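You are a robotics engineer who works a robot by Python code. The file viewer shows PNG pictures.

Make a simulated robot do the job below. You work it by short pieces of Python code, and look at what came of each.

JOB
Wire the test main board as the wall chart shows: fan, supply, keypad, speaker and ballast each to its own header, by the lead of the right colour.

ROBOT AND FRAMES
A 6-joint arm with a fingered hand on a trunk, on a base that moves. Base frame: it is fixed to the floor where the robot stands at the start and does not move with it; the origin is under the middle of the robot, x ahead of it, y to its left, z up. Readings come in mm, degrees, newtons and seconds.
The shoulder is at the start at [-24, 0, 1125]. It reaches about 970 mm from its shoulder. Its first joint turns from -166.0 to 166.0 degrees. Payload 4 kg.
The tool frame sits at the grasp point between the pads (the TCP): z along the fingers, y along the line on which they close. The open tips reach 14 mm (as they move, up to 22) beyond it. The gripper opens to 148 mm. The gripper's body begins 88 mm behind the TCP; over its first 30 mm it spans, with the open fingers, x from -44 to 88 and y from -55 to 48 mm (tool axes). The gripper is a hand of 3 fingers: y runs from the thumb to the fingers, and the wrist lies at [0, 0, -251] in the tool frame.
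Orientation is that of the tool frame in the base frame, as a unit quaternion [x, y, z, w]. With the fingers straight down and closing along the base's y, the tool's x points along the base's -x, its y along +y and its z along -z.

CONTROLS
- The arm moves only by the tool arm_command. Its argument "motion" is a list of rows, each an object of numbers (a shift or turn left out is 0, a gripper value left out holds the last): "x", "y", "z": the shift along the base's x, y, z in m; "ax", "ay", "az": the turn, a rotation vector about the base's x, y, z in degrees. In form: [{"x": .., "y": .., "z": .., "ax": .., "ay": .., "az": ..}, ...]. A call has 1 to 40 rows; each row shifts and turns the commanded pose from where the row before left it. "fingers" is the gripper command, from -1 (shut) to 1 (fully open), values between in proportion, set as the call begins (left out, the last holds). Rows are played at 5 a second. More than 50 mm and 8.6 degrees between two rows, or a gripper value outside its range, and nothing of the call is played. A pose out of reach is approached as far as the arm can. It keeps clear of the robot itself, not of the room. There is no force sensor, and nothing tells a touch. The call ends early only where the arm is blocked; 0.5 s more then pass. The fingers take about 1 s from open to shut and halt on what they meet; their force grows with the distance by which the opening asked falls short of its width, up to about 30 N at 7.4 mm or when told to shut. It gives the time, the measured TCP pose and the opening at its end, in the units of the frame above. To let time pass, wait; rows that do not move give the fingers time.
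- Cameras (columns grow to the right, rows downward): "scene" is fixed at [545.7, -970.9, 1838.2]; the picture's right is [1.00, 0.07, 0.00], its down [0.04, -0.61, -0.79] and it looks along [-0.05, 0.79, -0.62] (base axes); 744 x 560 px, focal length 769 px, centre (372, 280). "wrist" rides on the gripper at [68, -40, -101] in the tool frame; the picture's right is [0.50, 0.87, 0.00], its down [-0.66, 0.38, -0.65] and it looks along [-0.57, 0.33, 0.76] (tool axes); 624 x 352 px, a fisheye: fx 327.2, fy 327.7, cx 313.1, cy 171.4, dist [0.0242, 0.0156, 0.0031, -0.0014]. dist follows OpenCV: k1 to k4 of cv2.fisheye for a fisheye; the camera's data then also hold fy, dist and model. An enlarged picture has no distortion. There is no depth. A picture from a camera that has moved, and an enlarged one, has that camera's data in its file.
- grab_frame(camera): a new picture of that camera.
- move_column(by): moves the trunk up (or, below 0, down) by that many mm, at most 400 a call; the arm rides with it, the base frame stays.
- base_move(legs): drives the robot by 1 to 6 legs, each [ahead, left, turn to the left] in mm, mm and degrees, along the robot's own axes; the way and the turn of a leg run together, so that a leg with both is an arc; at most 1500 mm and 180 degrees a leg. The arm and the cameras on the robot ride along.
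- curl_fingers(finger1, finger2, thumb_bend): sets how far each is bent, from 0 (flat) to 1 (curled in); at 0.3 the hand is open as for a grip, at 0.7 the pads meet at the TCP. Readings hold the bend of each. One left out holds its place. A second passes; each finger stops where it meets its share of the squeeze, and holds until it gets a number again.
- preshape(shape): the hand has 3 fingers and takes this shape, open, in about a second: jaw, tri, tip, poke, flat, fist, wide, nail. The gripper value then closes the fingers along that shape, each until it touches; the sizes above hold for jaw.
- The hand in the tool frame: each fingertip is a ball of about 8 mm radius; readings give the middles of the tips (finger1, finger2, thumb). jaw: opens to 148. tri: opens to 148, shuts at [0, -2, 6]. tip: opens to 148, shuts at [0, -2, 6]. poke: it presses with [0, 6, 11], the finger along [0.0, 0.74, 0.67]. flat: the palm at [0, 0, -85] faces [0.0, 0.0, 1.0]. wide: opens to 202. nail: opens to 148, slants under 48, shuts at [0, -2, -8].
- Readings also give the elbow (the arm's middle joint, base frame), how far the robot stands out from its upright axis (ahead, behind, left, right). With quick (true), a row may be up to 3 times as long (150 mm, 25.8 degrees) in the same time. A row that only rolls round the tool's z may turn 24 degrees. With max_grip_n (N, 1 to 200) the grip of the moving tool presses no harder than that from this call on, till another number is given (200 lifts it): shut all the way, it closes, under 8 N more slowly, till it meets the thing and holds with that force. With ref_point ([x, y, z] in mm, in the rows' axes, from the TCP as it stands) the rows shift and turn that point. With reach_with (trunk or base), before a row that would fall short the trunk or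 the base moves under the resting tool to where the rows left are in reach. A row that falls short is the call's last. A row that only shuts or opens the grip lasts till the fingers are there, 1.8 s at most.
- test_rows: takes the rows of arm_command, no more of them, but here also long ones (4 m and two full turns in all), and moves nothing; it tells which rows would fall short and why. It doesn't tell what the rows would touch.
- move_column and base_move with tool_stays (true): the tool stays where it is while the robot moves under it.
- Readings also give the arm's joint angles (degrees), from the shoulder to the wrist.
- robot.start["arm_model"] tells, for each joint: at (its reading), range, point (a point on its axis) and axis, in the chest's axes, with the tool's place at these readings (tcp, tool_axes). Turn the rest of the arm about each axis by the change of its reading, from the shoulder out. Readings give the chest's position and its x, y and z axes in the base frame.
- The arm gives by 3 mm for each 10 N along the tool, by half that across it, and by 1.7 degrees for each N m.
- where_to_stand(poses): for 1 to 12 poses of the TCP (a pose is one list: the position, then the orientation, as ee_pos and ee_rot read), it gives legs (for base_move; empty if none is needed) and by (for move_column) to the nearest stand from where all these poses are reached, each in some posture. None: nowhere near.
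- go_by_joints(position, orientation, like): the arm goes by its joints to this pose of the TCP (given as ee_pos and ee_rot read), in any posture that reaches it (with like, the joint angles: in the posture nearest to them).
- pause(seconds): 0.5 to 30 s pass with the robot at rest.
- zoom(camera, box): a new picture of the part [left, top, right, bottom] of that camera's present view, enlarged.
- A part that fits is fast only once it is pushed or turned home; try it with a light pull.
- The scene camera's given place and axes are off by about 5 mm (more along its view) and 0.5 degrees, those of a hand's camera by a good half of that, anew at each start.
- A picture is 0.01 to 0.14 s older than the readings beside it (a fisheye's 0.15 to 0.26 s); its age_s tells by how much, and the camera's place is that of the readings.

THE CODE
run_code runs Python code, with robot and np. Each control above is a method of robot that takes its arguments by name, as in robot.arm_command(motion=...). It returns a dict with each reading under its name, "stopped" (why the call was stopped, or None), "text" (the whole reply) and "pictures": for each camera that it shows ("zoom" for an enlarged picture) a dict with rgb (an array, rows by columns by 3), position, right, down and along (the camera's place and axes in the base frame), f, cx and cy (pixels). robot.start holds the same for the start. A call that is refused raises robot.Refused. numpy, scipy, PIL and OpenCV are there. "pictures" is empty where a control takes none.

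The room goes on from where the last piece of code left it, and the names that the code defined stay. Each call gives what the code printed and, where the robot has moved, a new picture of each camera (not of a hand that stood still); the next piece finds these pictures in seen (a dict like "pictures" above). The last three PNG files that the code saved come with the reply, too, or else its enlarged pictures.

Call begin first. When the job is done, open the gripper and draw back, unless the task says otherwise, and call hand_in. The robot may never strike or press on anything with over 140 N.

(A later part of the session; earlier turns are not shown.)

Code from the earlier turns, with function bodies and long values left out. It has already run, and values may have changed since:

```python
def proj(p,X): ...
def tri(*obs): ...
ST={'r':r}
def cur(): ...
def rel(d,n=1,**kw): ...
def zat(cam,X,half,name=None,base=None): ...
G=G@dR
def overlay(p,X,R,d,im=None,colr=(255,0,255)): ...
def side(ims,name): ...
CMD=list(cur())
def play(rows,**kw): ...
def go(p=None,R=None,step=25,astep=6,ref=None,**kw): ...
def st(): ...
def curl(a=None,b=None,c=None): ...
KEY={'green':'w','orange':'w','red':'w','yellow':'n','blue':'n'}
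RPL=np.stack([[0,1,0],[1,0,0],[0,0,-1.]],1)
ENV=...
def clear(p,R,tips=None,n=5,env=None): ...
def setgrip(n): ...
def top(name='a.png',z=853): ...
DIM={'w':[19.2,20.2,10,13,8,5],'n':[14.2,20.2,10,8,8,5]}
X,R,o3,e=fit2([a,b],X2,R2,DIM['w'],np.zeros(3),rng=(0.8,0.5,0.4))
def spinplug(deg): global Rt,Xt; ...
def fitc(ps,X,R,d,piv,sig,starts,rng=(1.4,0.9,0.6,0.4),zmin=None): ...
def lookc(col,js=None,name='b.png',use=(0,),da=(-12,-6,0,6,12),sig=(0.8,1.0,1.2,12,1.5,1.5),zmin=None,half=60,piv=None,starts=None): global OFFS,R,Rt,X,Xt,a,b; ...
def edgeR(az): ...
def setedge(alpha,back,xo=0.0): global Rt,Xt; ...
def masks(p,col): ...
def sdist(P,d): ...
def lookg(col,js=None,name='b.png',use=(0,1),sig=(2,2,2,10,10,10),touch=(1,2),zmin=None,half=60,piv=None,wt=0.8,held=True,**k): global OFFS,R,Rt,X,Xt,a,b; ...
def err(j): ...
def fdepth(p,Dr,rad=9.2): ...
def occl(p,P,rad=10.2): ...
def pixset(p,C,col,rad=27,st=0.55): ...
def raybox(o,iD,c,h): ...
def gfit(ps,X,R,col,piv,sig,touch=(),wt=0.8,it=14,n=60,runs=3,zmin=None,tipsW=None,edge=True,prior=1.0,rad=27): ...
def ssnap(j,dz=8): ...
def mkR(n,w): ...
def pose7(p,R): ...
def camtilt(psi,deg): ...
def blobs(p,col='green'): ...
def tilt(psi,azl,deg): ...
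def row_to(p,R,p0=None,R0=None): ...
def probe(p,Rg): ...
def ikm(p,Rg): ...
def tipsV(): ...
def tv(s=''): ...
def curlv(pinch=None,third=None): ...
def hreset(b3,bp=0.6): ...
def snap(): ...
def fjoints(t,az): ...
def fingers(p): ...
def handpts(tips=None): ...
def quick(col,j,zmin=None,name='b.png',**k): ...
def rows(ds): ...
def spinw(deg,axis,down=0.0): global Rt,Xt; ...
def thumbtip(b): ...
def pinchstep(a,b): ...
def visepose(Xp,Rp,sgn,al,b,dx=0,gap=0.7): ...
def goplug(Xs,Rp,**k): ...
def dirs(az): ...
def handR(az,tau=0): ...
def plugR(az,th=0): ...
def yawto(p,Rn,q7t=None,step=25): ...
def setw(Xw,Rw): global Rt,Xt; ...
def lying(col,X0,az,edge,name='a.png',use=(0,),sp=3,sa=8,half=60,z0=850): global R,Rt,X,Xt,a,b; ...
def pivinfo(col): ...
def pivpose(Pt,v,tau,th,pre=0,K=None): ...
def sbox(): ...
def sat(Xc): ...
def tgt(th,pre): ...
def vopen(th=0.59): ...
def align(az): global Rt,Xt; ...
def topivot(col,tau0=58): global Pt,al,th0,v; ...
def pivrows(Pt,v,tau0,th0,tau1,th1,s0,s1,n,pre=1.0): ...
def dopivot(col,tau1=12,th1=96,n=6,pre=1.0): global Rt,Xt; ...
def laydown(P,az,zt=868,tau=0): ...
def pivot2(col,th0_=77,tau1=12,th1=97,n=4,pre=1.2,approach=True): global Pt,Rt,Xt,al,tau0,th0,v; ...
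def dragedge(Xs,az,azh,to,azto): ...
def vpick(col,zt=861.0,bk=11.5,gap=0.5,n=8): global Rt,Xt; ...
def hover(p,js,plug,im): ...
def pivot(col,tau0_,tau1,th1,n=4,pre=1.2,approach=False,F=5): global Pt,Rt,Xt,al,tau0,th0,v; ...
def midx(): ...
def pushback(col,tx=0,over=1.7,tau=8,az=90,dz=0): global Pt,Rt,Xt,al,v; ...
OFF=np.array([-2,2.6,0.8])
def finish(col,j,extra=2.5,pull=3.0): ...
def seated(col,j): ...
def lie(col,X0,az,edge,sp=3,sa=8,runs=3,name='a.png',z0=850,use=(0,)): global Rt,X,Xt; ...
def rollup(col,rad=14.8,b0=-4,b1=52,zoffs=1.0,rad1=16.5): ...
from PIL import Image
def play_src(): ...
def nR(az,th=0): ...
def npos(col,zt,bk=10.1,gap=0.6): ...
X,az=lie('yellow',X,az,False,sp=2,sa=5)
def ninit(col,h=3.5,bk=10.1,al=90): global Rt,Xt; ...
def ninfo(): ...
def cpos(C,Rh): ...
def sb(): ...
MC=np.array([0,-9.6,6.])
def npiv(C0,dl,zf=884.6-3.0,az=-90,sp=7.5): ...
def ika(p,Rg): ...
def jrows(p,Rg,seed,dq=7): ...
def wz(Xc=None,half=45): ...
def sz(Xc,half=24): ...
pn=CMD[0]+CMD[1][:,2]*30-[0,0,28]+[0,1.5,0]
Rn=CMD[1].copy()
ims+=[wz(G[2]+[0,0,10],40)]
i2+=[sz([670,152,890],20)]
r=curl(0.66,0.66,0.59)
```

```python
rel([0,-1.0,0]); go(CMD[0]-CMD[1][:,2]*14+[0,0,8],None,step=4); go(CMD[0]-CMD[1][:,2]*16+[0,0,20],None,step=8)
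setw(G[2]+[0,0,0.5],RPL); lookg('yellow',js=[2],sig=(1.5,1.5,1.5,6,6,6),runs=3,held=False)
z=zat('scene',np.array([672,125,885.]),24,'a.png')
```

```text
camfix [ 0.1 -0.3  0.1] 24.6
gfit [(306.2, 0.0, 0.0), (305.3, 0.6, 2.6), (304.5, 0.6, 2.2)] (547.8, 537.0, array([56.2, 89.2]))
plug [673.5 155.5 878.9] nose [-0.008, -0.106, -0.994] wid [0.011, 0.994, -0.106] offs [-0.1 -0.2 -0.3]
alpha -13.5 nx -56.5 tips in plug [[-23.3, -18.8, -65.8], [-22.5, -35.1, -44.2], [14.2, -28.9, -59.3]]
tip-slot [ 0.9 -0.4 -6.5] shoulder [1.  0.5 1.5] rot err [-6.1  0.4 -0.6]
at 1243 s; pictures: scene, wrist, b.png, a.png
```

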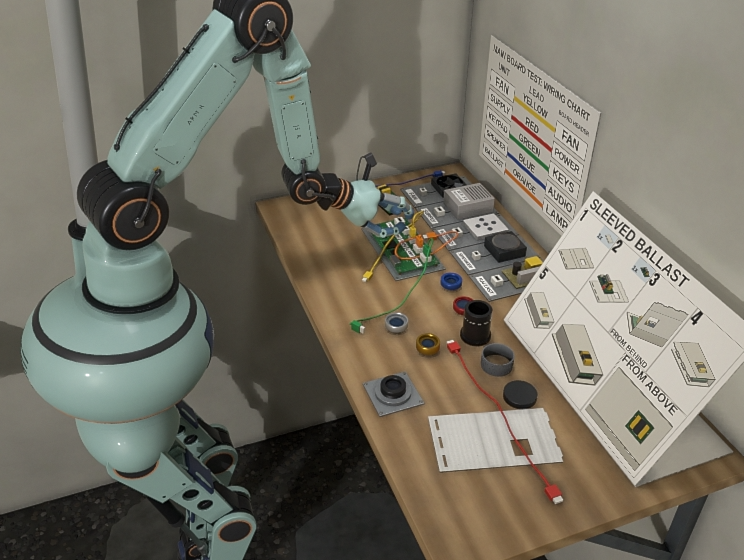

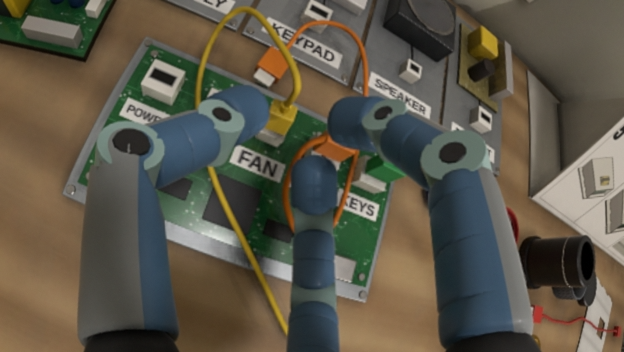

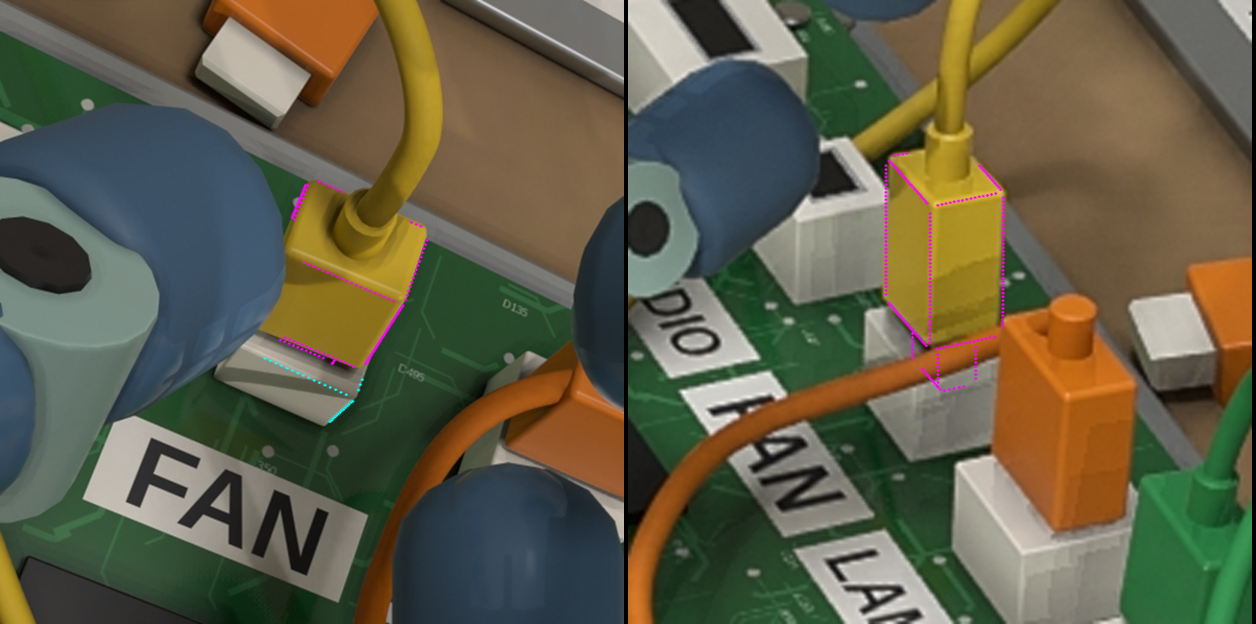

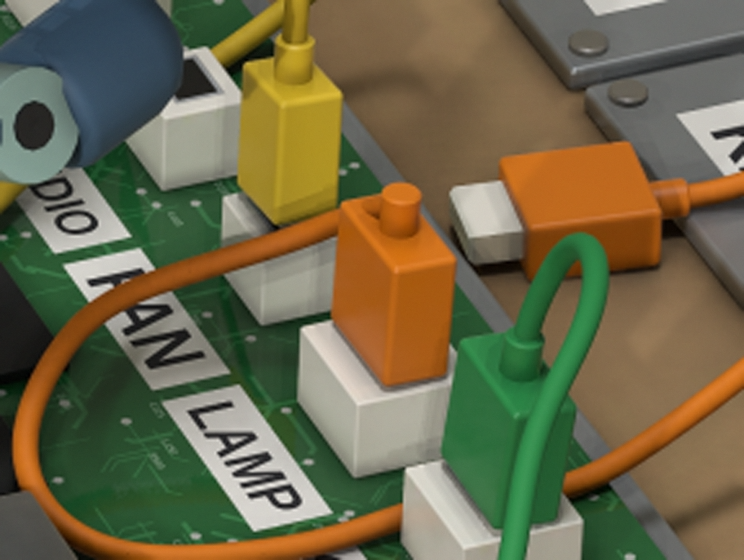

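```python
z=zat('scene',np.array([670,152,890.]),20); im=z['rgb'].copy()
im2=overlay(z,G[2],RPL,DIM['n']) 
print(type(im2))
side([sz([670,152,890],20)],'a.png')
z=zat('scene',np.array([672,150,885.]),14); a1=overlay(z,G[2],RPL,DIM['n']); a1=overlay(z,G[3],RPL,DIM['w'],im=a1); Image.fromarray(np.array(a1)).save('b.png')
```

```text
<class 'numpy.ndarray'>
at 1243 s; pictures: a.png, b.png
```

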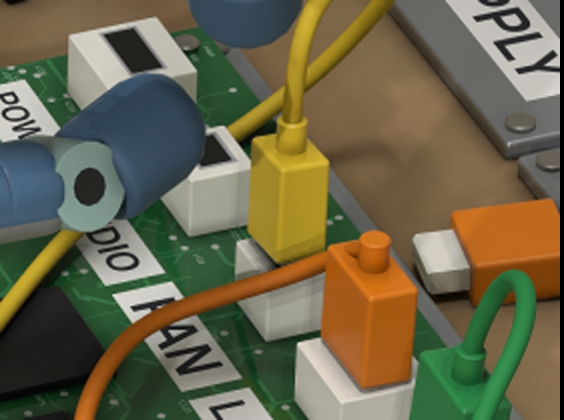

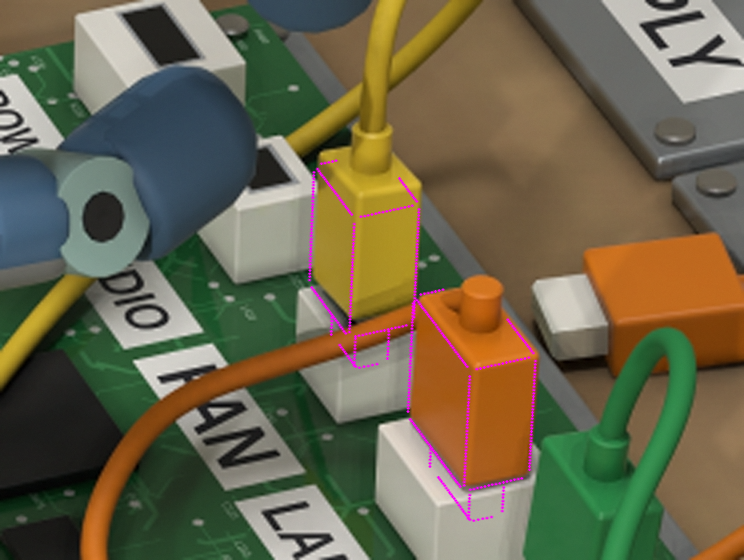

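```python
setgrip(6); r=curl(0.70,0.70,0.585); print(r['fingertips'],r['bend'])
Xs,Rs=X.copy(),R.copy()
go(pn+[0,-1.5,0]-Rn[:,2]*14+[0,0,9],None,step=8); go(pn+[0.7,-1.0,2.5],None,step=4)
setw(Xs,Rs); lookg('yellow',js=[2],sig=(1,1,1,3,3,3),runs=2,held=False); ninfo(); st()
```

```text
[[8.9, 4.8, 6.8], [-7.7, 4.7, 6.0], [-0.1, -29.5, 5.9]] [0.69, 0.69, 0.58]
camfix [ 0.4 -1.6 -0.1] 41.6
gfit [(184.1, 0.0, 0.0), (183.6, 0.1, 0.5)] (274.9, 264.4, array([76.8, 28.4]))
plug [673.3 155.5 878.2] nose [-0.061, -0.114, -0.992] wid [0.024, 0.993, -0.116] offs [-0.4  0.1 -0.2]
alpha -15.6 nx -59.4 tips in plug [[-16.6, 2.2, -20.5], [-15.6, -4.9, -7.9], [17.5, -3.2, -18.2]]
tip-slot [ 0.3 -0.4 -7.2] shoulder [0.8 0.5 0.8] rot err [-6.6  3.4 -1.6]
tips in plug (nominal) [[-17.2, 1.8, -20.0], [-15.6, -5.7, -7.0], [17.5, -2.6, -18.0]] alpha 60.3 x in tool [-0.1 -1.   0.1]
t 1247.6 p [666.4 147.1 896.4] -cmd [-1.2  1.4  2.4] [-0.2  0.2  0. ] q [-14.3, 42.0, 0.0, 126.6, 15.0, -51.6, 88.1] tips [[8.1, 4.1, 6.1], [-6.4, 4.6, 6.3], [-0.1, -29.5, 5.9]] [0.7, 0.7, 0.58]
at 1248 s; pictures: scene, wrist, b.png
```

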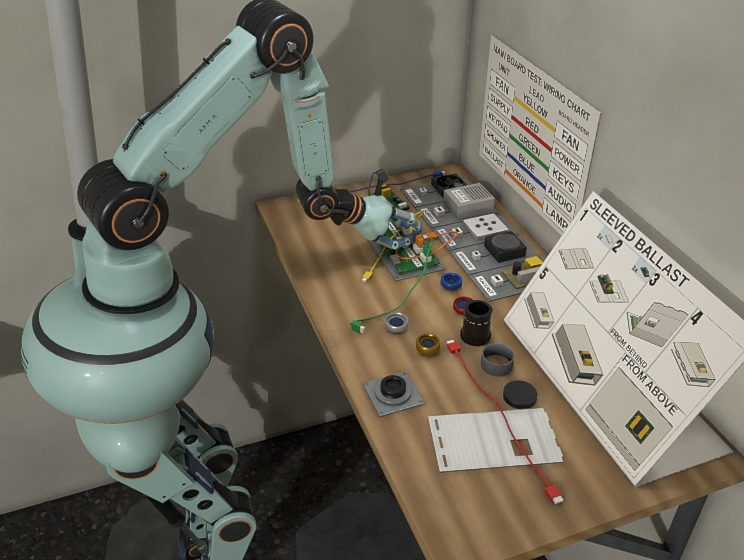

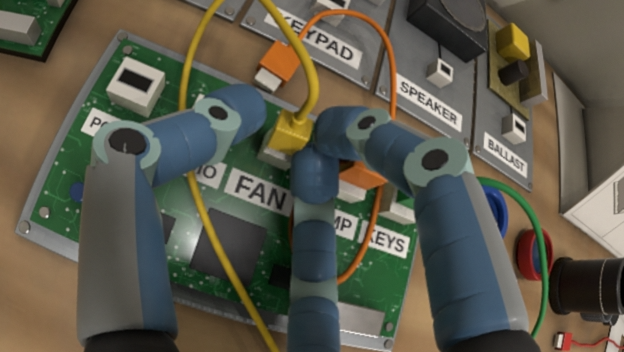

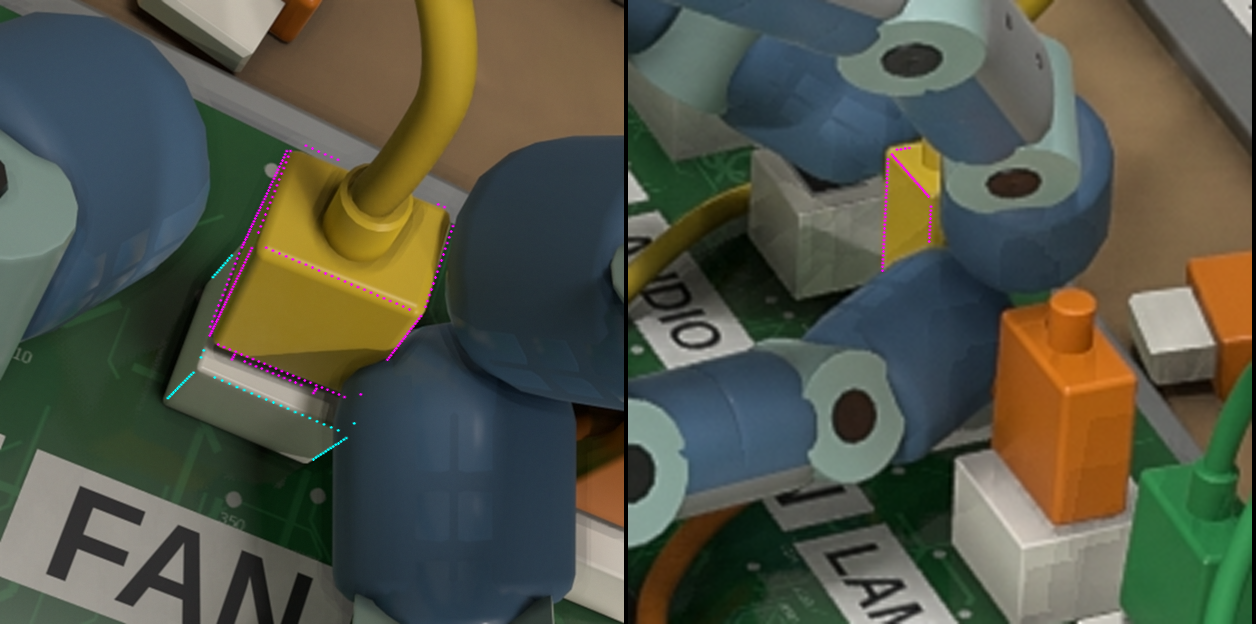

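```python
rel([1.6,0.8,-2.0]); r=curl(0.70,0.70,0.75); print(r['fingertips'],r['bend']); ims=[wz(G[2]+[0,0,10],40)]; i2=[sz([670,152,890],20)]
setgrip(14); r=curl(0.70,0.70,0.75); print(r['fingertips'],r['bend']); ims+=[wz(G[2]+[0,0,10],40)]; i2+=[sz([670,152,890],20)]
rel([0,0,-3]); ims+=[wz(G[2]+[0,0,10],40)]; i2+=[sz([670,152,890],20)]
side(ims,'a.png'); side(i2,'b.png'); st()
```

```text
[[8.1, 4.1, 6.1], [-6.6, 5.2, 6.0], [0.3, -23.6, 7.7]] [0.7, 0.7, 0.64]
[[6.7, 5.4, 7.3], [-7.9, 6.0, 5.3], [-0.1, -20.5, 9.0]] [0.69, 0.69, 0.66]
t 1251.9 p [667.4 148.7 894.3] -cmd [-1.8  2.2  5.3] [-0.3 -0.1  0. ] q [-14.5, 42.8, 0.0, 126.1, 15.1, -52.1, 88.3] tips [[7.8, 5.1, 7.1], [-6.7, 6.1, 6.3], [-0.1, -20.5, 9.0]] [0.69, 0.69, 0.66]
at 1252 s; pictures: scene, wrist, a.png, b.png
```

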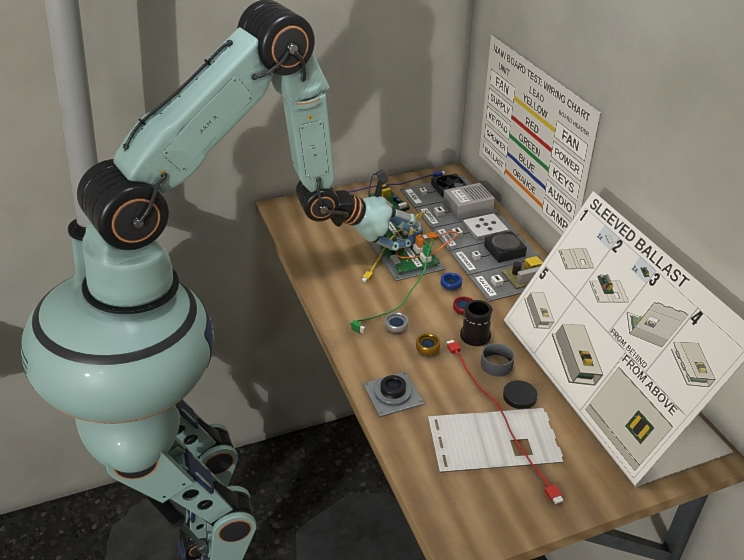

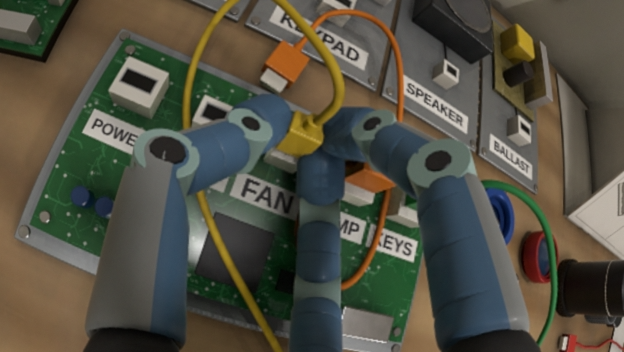

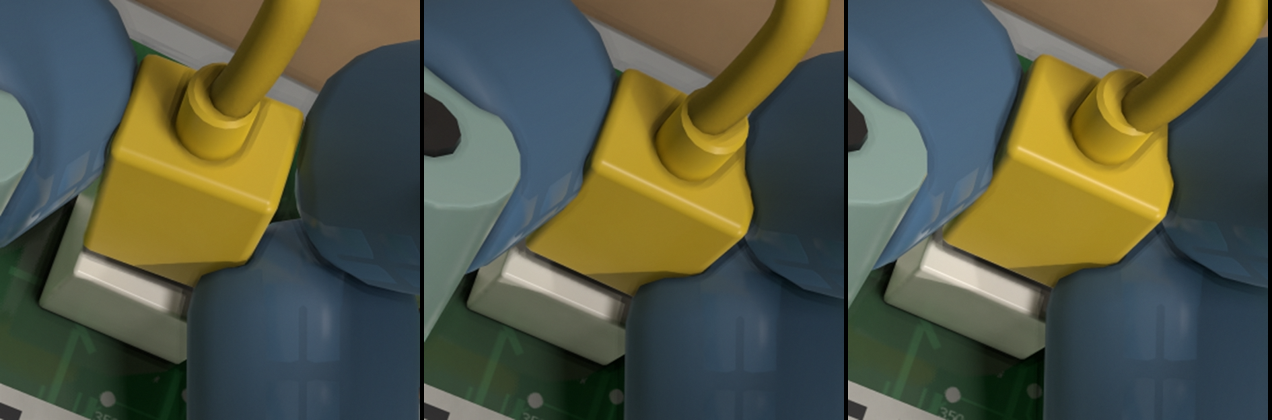

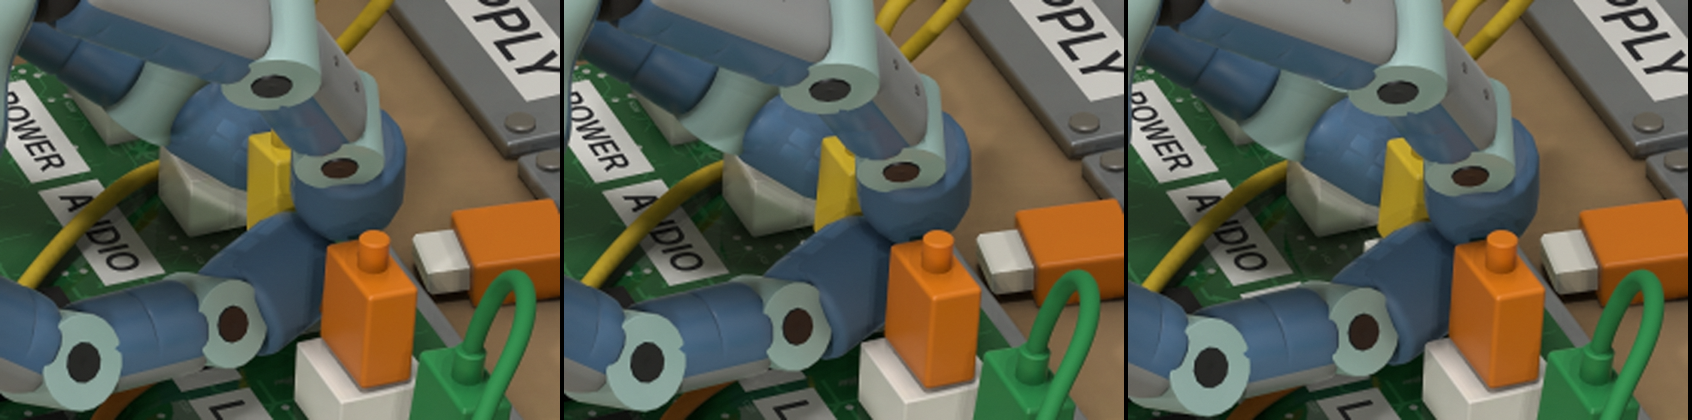

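```python
ims=[];i2=[]
for d in ([-2.5,0,-0.5],[-0.5,0,-2.0]):
    rel(d); ims+=[wz(G[2]+[0,0,10],40)]; i2+=[sz([670,152,890],20)]; print(cur()[0]-CMD[0],ST['r']['fingertips'])
side(ims,'a.png'); side(i2,'b.png')
```

```text
[-0.6  3.3  3.7] [[8.2, 5.7, 6.4], [-6.8, 7.4, 6.0], [0.6, -19.3, 7.9]]
[-1.6  3.8  4.6] [[8.8, 6.8, 6.8], [-6.2, 6.8, 6.7], [0.6, -19.3, 7.9]]
at 1253 s; pictures: scene, wrist, a.png, b.png
```

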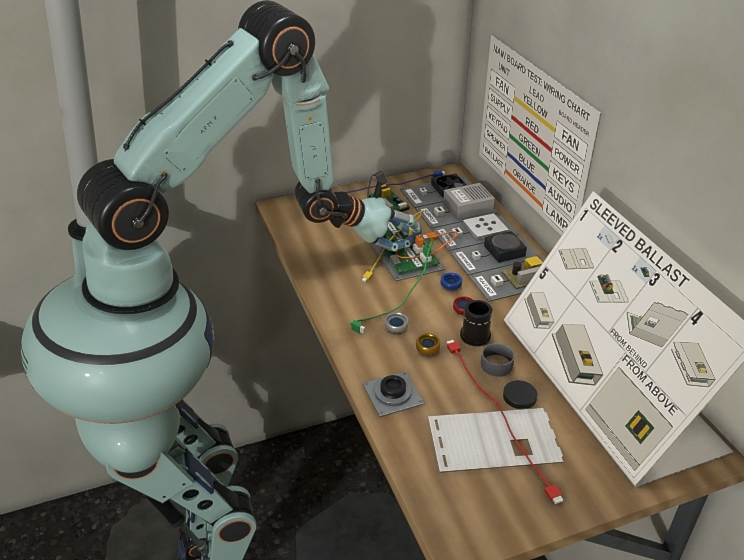

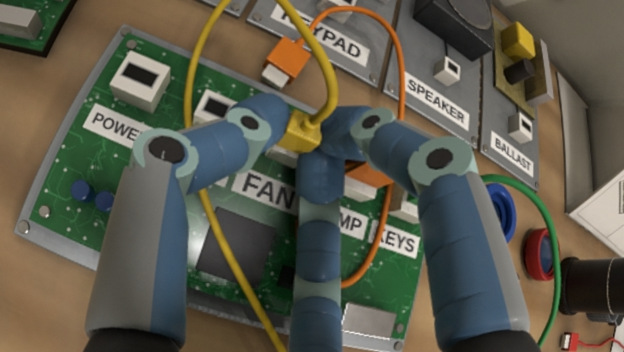

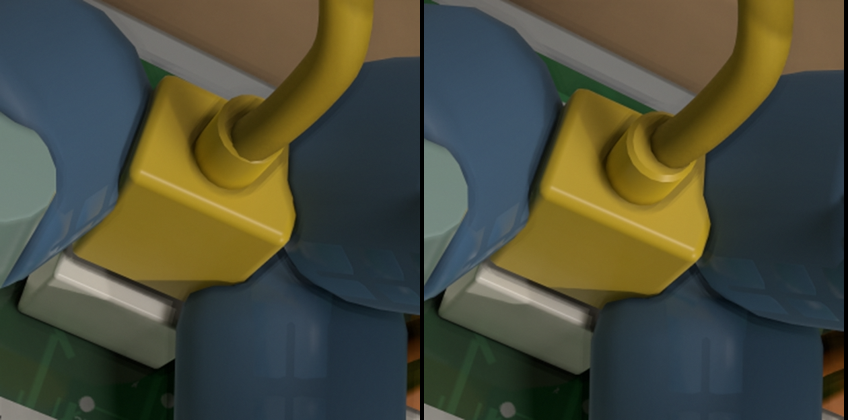

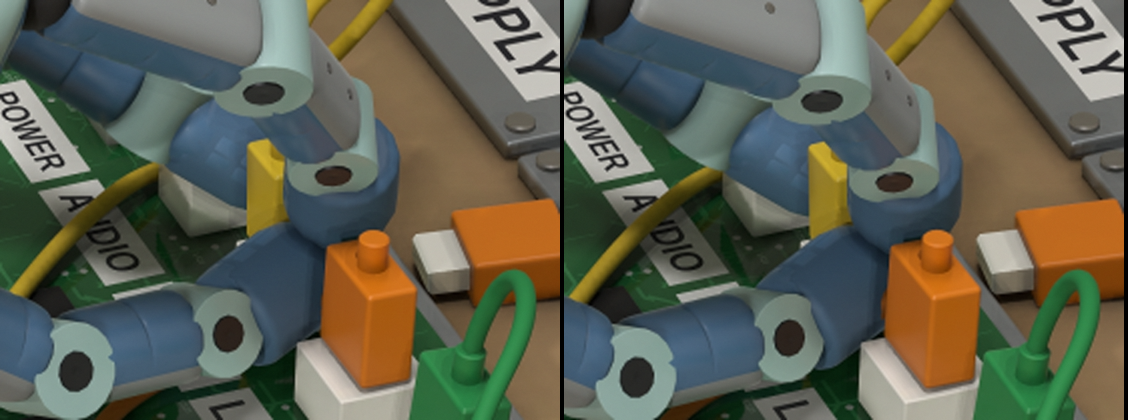

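```python
def ov(j,col,half=14):
    z=zat('scene',G[j]+[0,0,10],half); im=overlay(z,G[j],RPL,DIM[KEY[col]]); u,v=proj(z,G[j]+[0,0,10])[0].astype(int)
    c=np.array(im)[max(v-110,0):v+110,max(u-110,0):u+110]; return np.array(Image.fromarray(c).resize((440,440),Image.BICUBIC))
ims=[ov(2,'yellow')]
setgrip(20); r=curl(0.70,0.70,0.75); ims+=[ov(2,'yellow')]
rel([0.5,0,-2.5]); ims+=[ov(2,'yellow')]; print(cur()[0]-CMD[0],ST['r']['fingertips'])
side(ims,'b.png'); side([wz(G[2]+[0,0,10],40)],'a.png')
```

```text
[-2.2  3.   5.5] [[8.1, 5.9, 7.6], [-6.3, 7.4, 5.4], [-0.4, -17.7, 7.5]]
at 1256 s; pictures: scene, wrist, b.png, a.png
```

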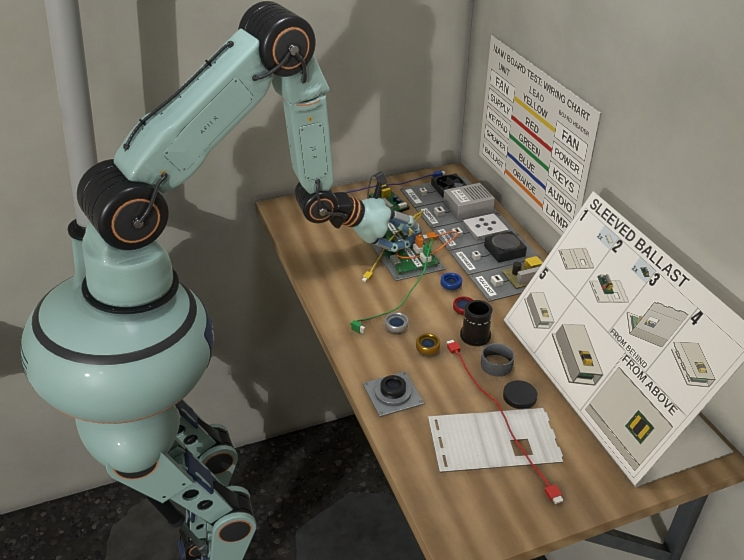

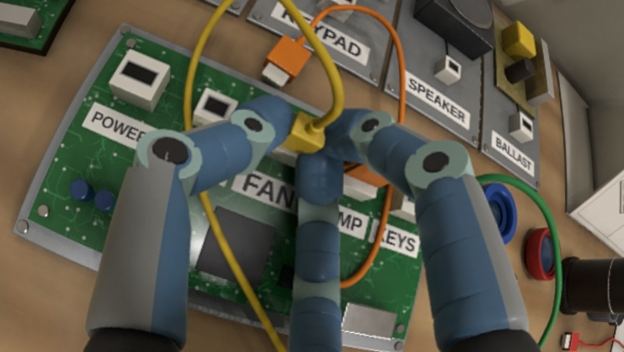

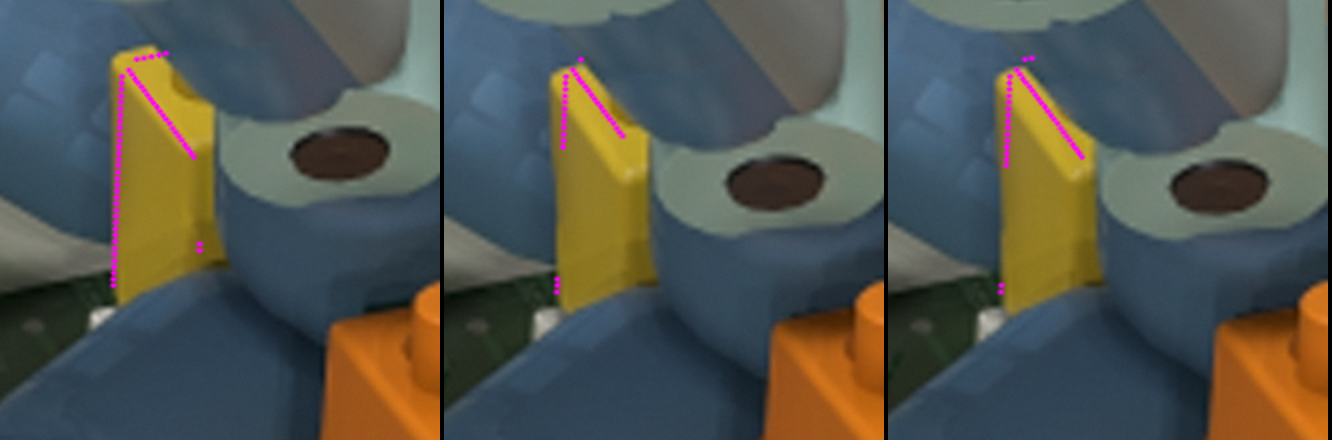

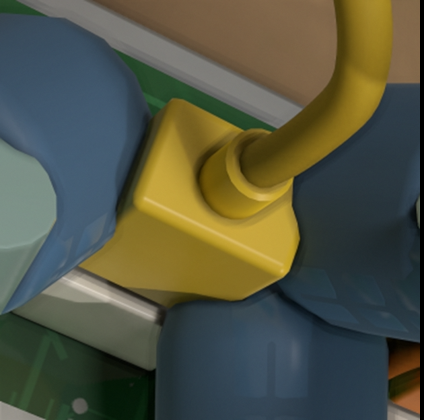

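```python
rel([0.6,1.2,0]); ims=[ov(2,'yellow')]
rel([0,0,2.2]); ims+=[ov(2,'yellow')]
r=curl(0.67,0.67,0.59); print(r['fingertips'],r['bend']); ims+=[ov(2,'yellow')]
rel([0,-0.8,1]); go(CMD[0]-CMD[1][:,2]*14+[0,0,8],None,step=4); go(CMD[0]-CMD[1][:,2]*16+[0,0,20],None,step=8); ims+=[ov(2,'yellow')]
side(ims,'a.png')
setw(G[2]+[0,0,0.3],RPL); lookg('yellow',js=[2],sig=(1,1,1,4,4,4),runs=3,held=False)
```

```text
[[8.6, 7.7, 6.3], [-8.5, 7.2, 5.4], [-0.1, -33.3, 7.5]] [0.67, 0.68, 0.59]
camfix [-1.3 -0.8 -0.2] 28.7
gfit [(243.9, 0.0, 0.0), (243.7, 0.1, 0.4), (240.7, 1.1, 2.3)] (425.1, 410.9, array([49.5, 71.6]))
plug [672.  155.3 876.8] nose [0.021, -0.045, -0.999] wid [0.052, 0.998, -0.043] offs [ 0.5 -0.1  0.1]
alpha -6.9 nx -55.5 tips in plug [[-19.0, -17.1, -64.1], [-19.0, -30.7, -44.6], [16.2, -25.5, -55.4]]
tip-slot [-0.3 -0.  -8.6] shoulder [-0.5  0.3 -0.7] rot err [-2.5 -1.3 -3. ]
at 1261 s; pictures: scene, wrist, a.png, b.png
```

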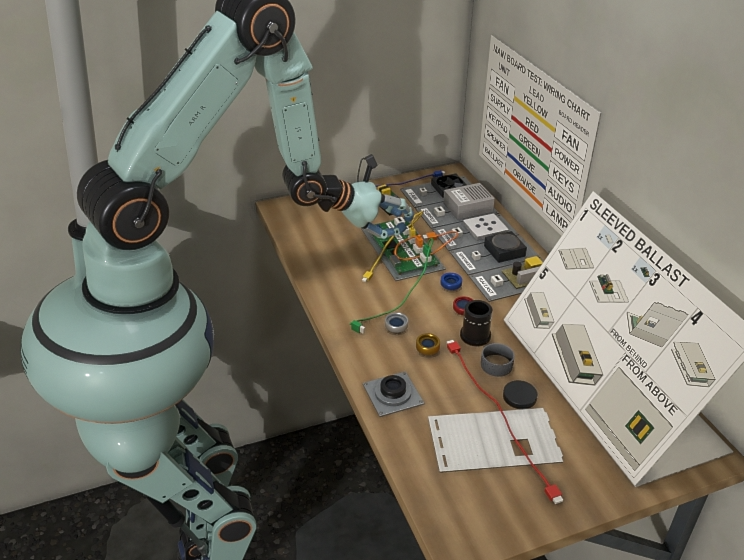

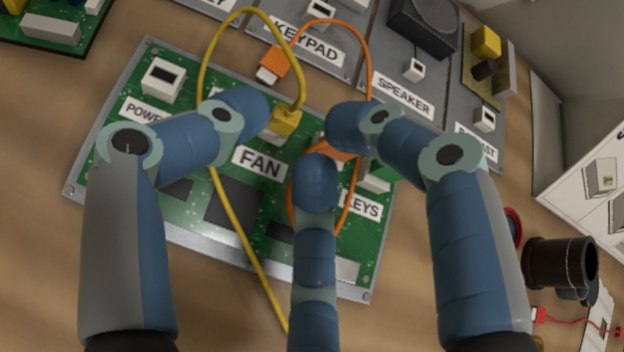

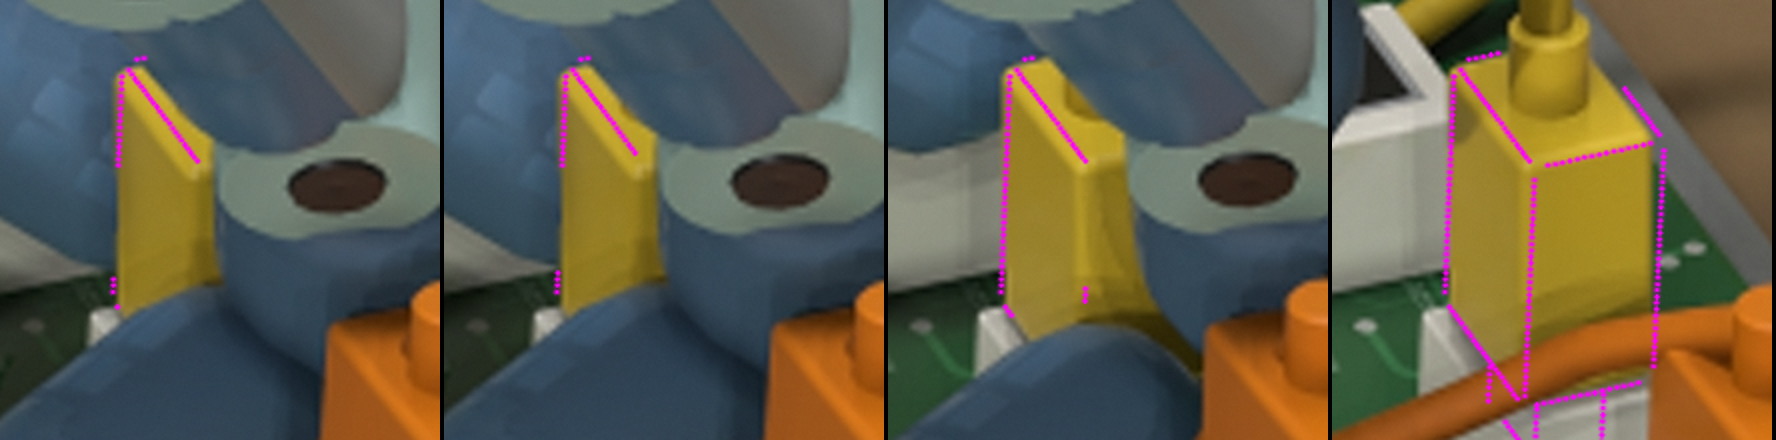

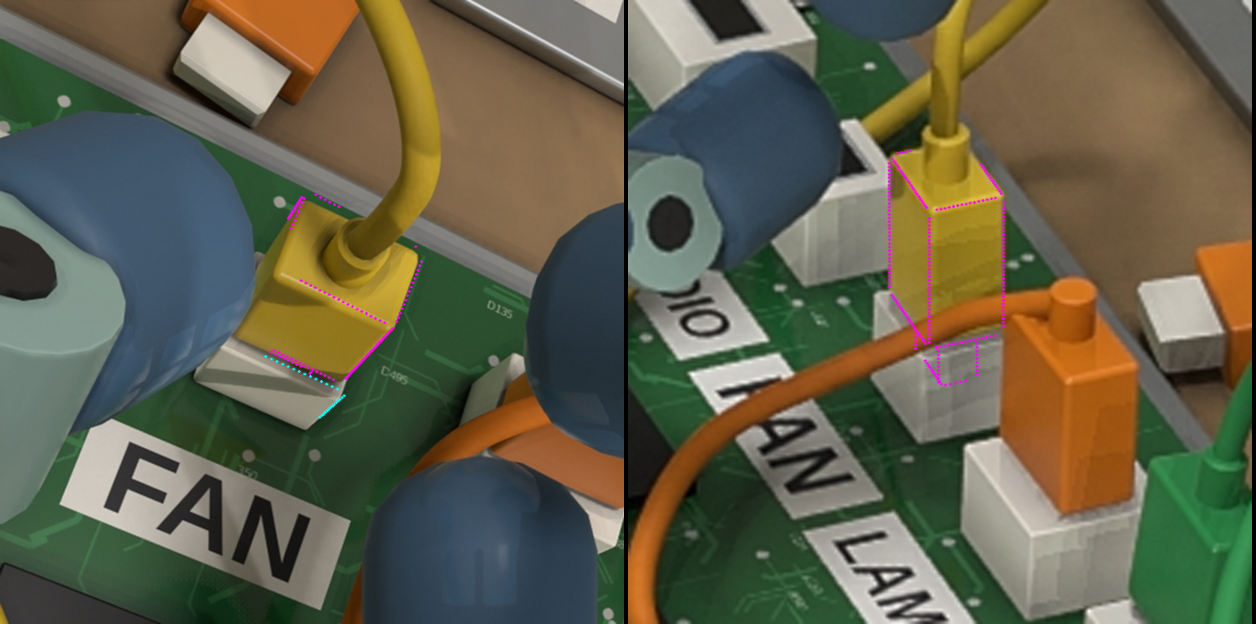

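```python
def tolean(P,al=54):
    Rg=handR(180,al); r=play(jrows(np.array(P,float)-Rg@MC,Rg,[-10,30,0,125,15,-42,85])); print(r['stopped'])
def tovert(P,az=180):
    Rg=handR(az,0); r=play(jrows(np.array(P,float)-Rg@MC,Rg,[-10,29,0,100,0,45,100+(180-az)])); print(r['stopped'])
go([615,150,985],None,ref=MC,step=15) if False else go(CMD[0]+[-25,0,45],None,step=15)
tovert([580,150,985]); st(); top('a.png')
```

```text
[-16.  26.   0. 138.  18. -48.  86.] [-11.  24.   0. 104.  -2.  46. 101.] 17 path [[620.0, 153.0, 969.0], [625.0, 170.0, 952.0], [623.0, 179.0, 944.0], [615.0, 178.0, 946.0], [602.0, 168.0, 958.0], [586.0, 148.0, 981.0]]
None
t 1266.0 p [579.4 142.3 993.2] -cmd [-0.6  1.9  2.2] [0.4 0.  0.4] q [-11.1, 24.0, 0.0, 104.2, -1.2, 46.0, 101.0] tips [[12.7, 6.9, 5.9], [-11.0, 7.5, 5.7], [-0.2, -28.0, 6.7]] [0.67, 0.67, 0.59]
at 1266 s; pictures: scene, wrist, a.png
```

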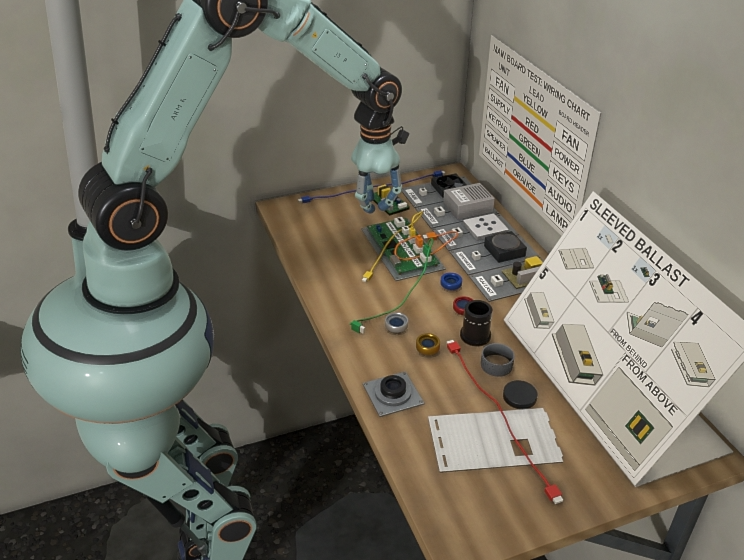

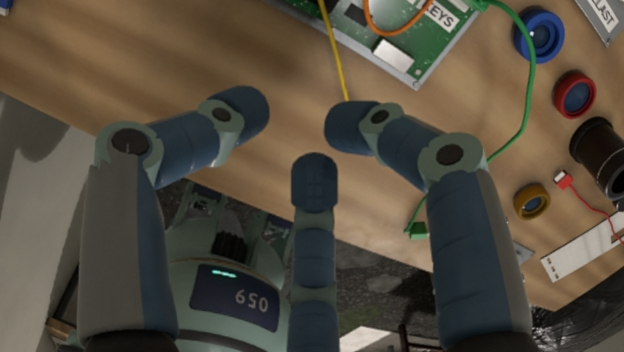

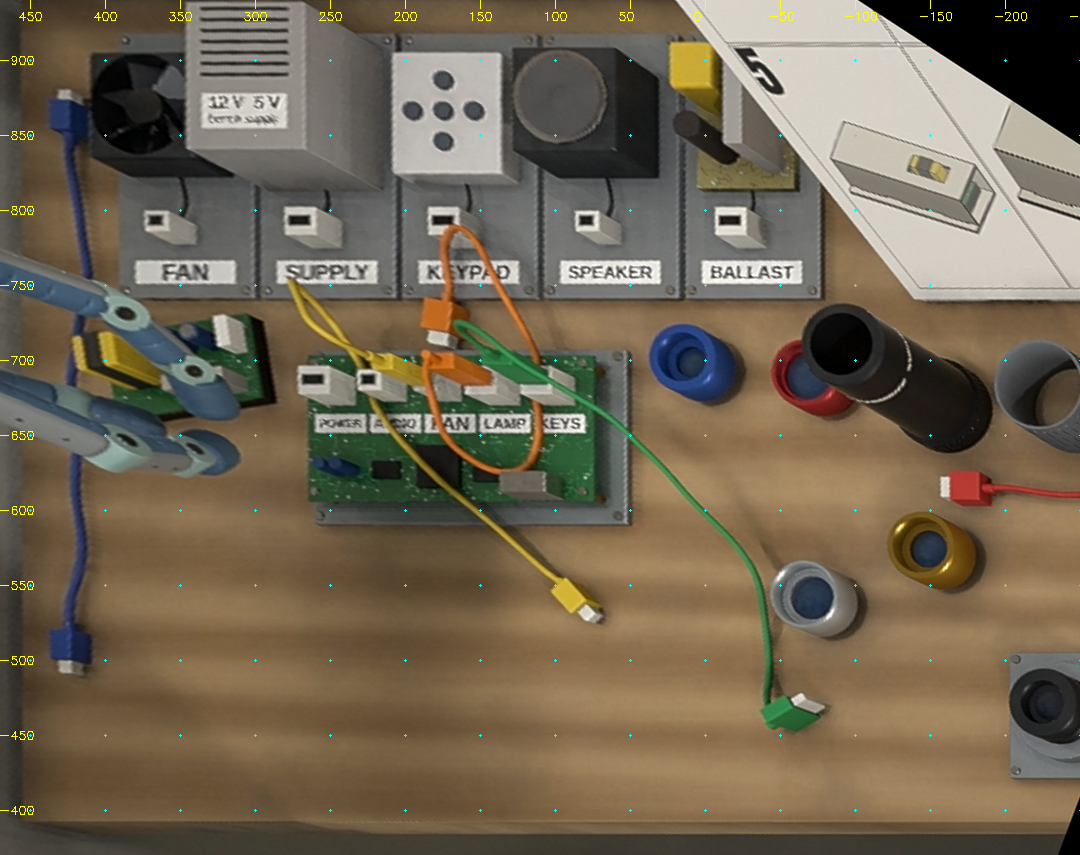

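```python
go([690,300,975],handR(180,0),ref=MC,step=25)
Pc=np.array([705,325,868.])
zs=zat('scene',Pc,34); zw=zat('wrist',Pc,95)
Image.fromarray(zs['rgb']).save('a.png'); Image.fromarray(zw['rgb']).save('b.png'); print(zs['rgb'].shape,zw['rgb'].shape)
```

```text
(560, 744, 3) (624, 624, 3)
at 1268 s; pictures: scene, wrist, a.png, b.png
```

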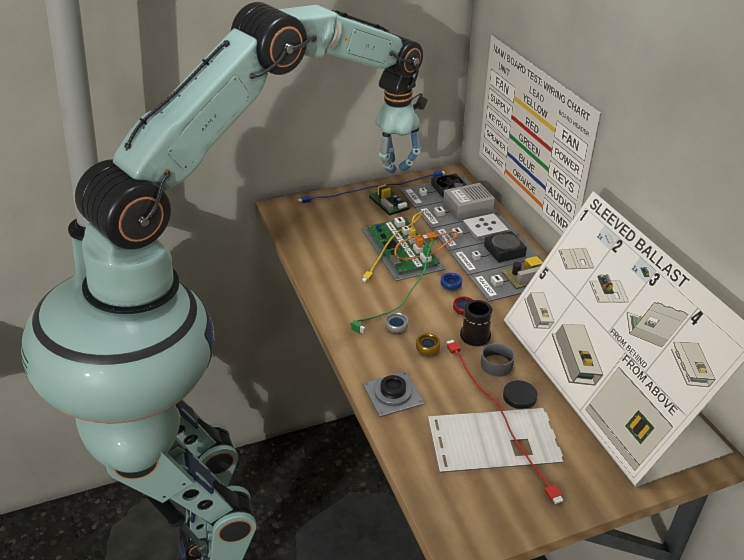

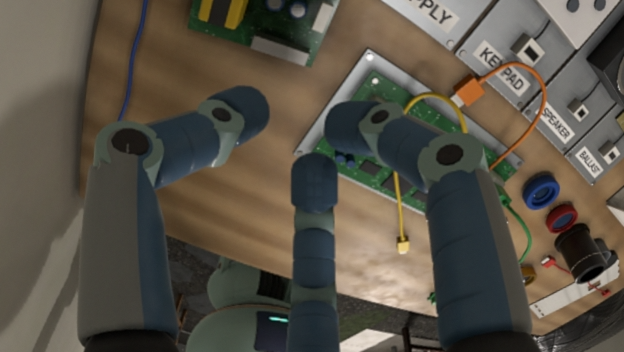

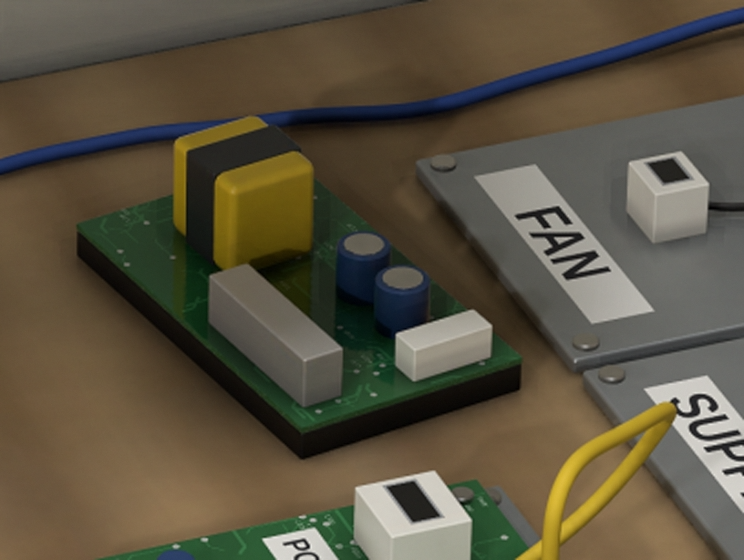

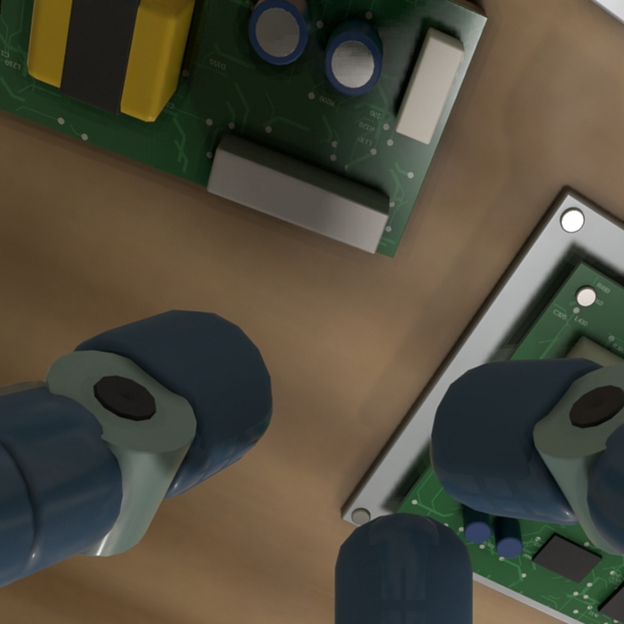

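```python
pts={'cap1':((364,244),(277,33)),'cap2':((403,278),(353,64)),'white_far_+D':((470,312),(431,29)),'white_near_+D':((492,327),(463,40)),'white_near_-D':((415,352),(427,143)),'sink_near_-D':((305,363),(375,252)),'sink_far_-D':((211,275),(208,190)),'pcb_corner':((521,361),(486,18))}
for k,(a_,b_) in pts.items(): print(k,tri((zs,*a_),(zw,*b_)))
```

```text
cap1 (array([706.5, 335.1, 870. ]), array([0.1, 0.1]))
cap2 (array([709.2, 319.2, 869.9]), array([0.2, 0.2]))
white_far_+D (array([721.4, 308.5, 864.8]), array([0.9, 0.9]))
white_near_+D (array([723.3, 301.6, 864.7]), array([0.6, 0.6]))
white_near_-D (array([702.8, 297.2, 865.5]), array([0.1, 0.1]))
sink_near_-D (array([676.8, 295.7, 869.3]), array([0.3, 0.3]))
sink_far_-D (array([670.5, 334.8, 870.1]), array([0.1, 0.1]))
pcb_corner (array([728.5, 298.3, 856.9]), array([0.1, 0.1]))
at 1268 s; pictures: none, as the robot has not moved
```

```python
ENV['lpcb']=(660,729,285,392,857); ENV.pop('lcaps'); ENV['lc1']=(700.5,712.5,329,341,870); ENV['lc2']=(703,715,313,325,870); ENV['lwh']=(701,724,297,309,865); ENV['lblock']=(670,686,295,337,870)
ENV['sfan']=(776.4,789.4,336.4,351.4,867.8); ENV['sspeaker']=(776.2,789.2,53.5,68.5,867.8)
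for al in (44,47,50,53):
    Rg=handR(180,al); p=G[5]+[0,0,11]-Rg@MC; print(al,ika(p,Rg),clear(p,Rg,tips=[[7.6,4.7,6],[-7.6,4.7,6],[0,-24,6]],n=4))
def nhover(col,Xs,az,h=884):
    Rg=handR(az,0); C=np.r_[(Xs-10*dirs(az)[0])[:2],h]-OFF; p=C-Rg@[0,-16,6]
    if np.linalg.norm((p-CMD[0])[:2])>25: yawto(np.r_[p[:2],max(p[2]+40,min(CMD[0][2],960))],Rg,step=20)
    go(p,Rg,step=10,astep=5)
setgrip(6); curl(0.66,0.66,0.55); r=curl(0.70,0.70,0.55); print(r['fingertips'])
go([560,150,975],None if False else CMD[1],ref=MC,step=25)
nhover('yellow',np.array([535,78,855.]),-132)
X,az=lie('yellow',np.array([535,78,855.]),-132,False); st()
```

```text
44 [[-29.0, 54.0, 0.0, 83.0, 83.0, -22.0, 27.0]] [('f2.0', 'sfan', 0.4), ('f3.0', 'sfan', 4.5), ('f2.2', 'lc2', 4.7), ('f2.1', 'lwh', 7.2)]
47 [[-29.0, 54.0, 0.0, 85.0, 72.0, -24.0, 38.0]] [('f2.0', 'sfan', 0.2), ('f2.2', 'lc2', 1.8), ('f3.0', 'sfan', 4.5), ('f2.2', 'lwh', 4.9)]
50 [[-30.0, 54.0, 0.0, 86.0, 63.0, -27.0, 47.0]] [('f2.2', 'lc2', -0.8), ('f2.0', 'sfan', 0.1), ('f2.2', 'lwh', 1.7), ('f2.1', 'lwh', 3.4)]
53 [[-30.0, 55.0, 0.0, 88.0, 57.0, -30.0, 54.0]] [('f2.2', 'lc2', -2.7), ('f2.2', 'lwh', -1.4), ('f2.0', 'sfan', -0.1), ('f2.1', 'lwh', 2.0)]
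[[7.9, 5.6, 4.7], [-7.8, 5.1, 5.9], [0.7, -35.1, 6.5]]
gfit [(201.9, 0.0, 0.0), (201.6, 0.0, 0.1), (201.4, 0.0, 0.1)] (371.4, 372.3, array([90.7]))
plug [532.2  76.2 854.5] nose [-0.741, -0.671, 0.028] wid [-0.672, 0.74, -0.02] offs [0. 0. 0.]
alpha 102.7 nx -83.9 tips in plug [[-18.2, -31.0, -22.7], [-19.5, -31.6, -7.9], [19.8, -31.6, -11.4]]
az -137.8 X [532.4  76.5 855.3] in tool [-13.1 -16.1  36.5] tool-cmd [-2.2  3.4  2.5]
t 1276.5 p [552.9  76.6 891.6] -cmd [-2.7  4.5  2.4] [-0.1  0.3  0.2] q [-3.4, 31.7, 0.0, 113.0, -0.7, 29.8, 45.4] tips [[8.0, 3.8, 6.4], [-6.8, 3.6, 5.4], [0.7, -35.1, 6.5]] [0.69, 0.7, 0.55]
at 1277 s; pictures: scene, wrist, a.png
```

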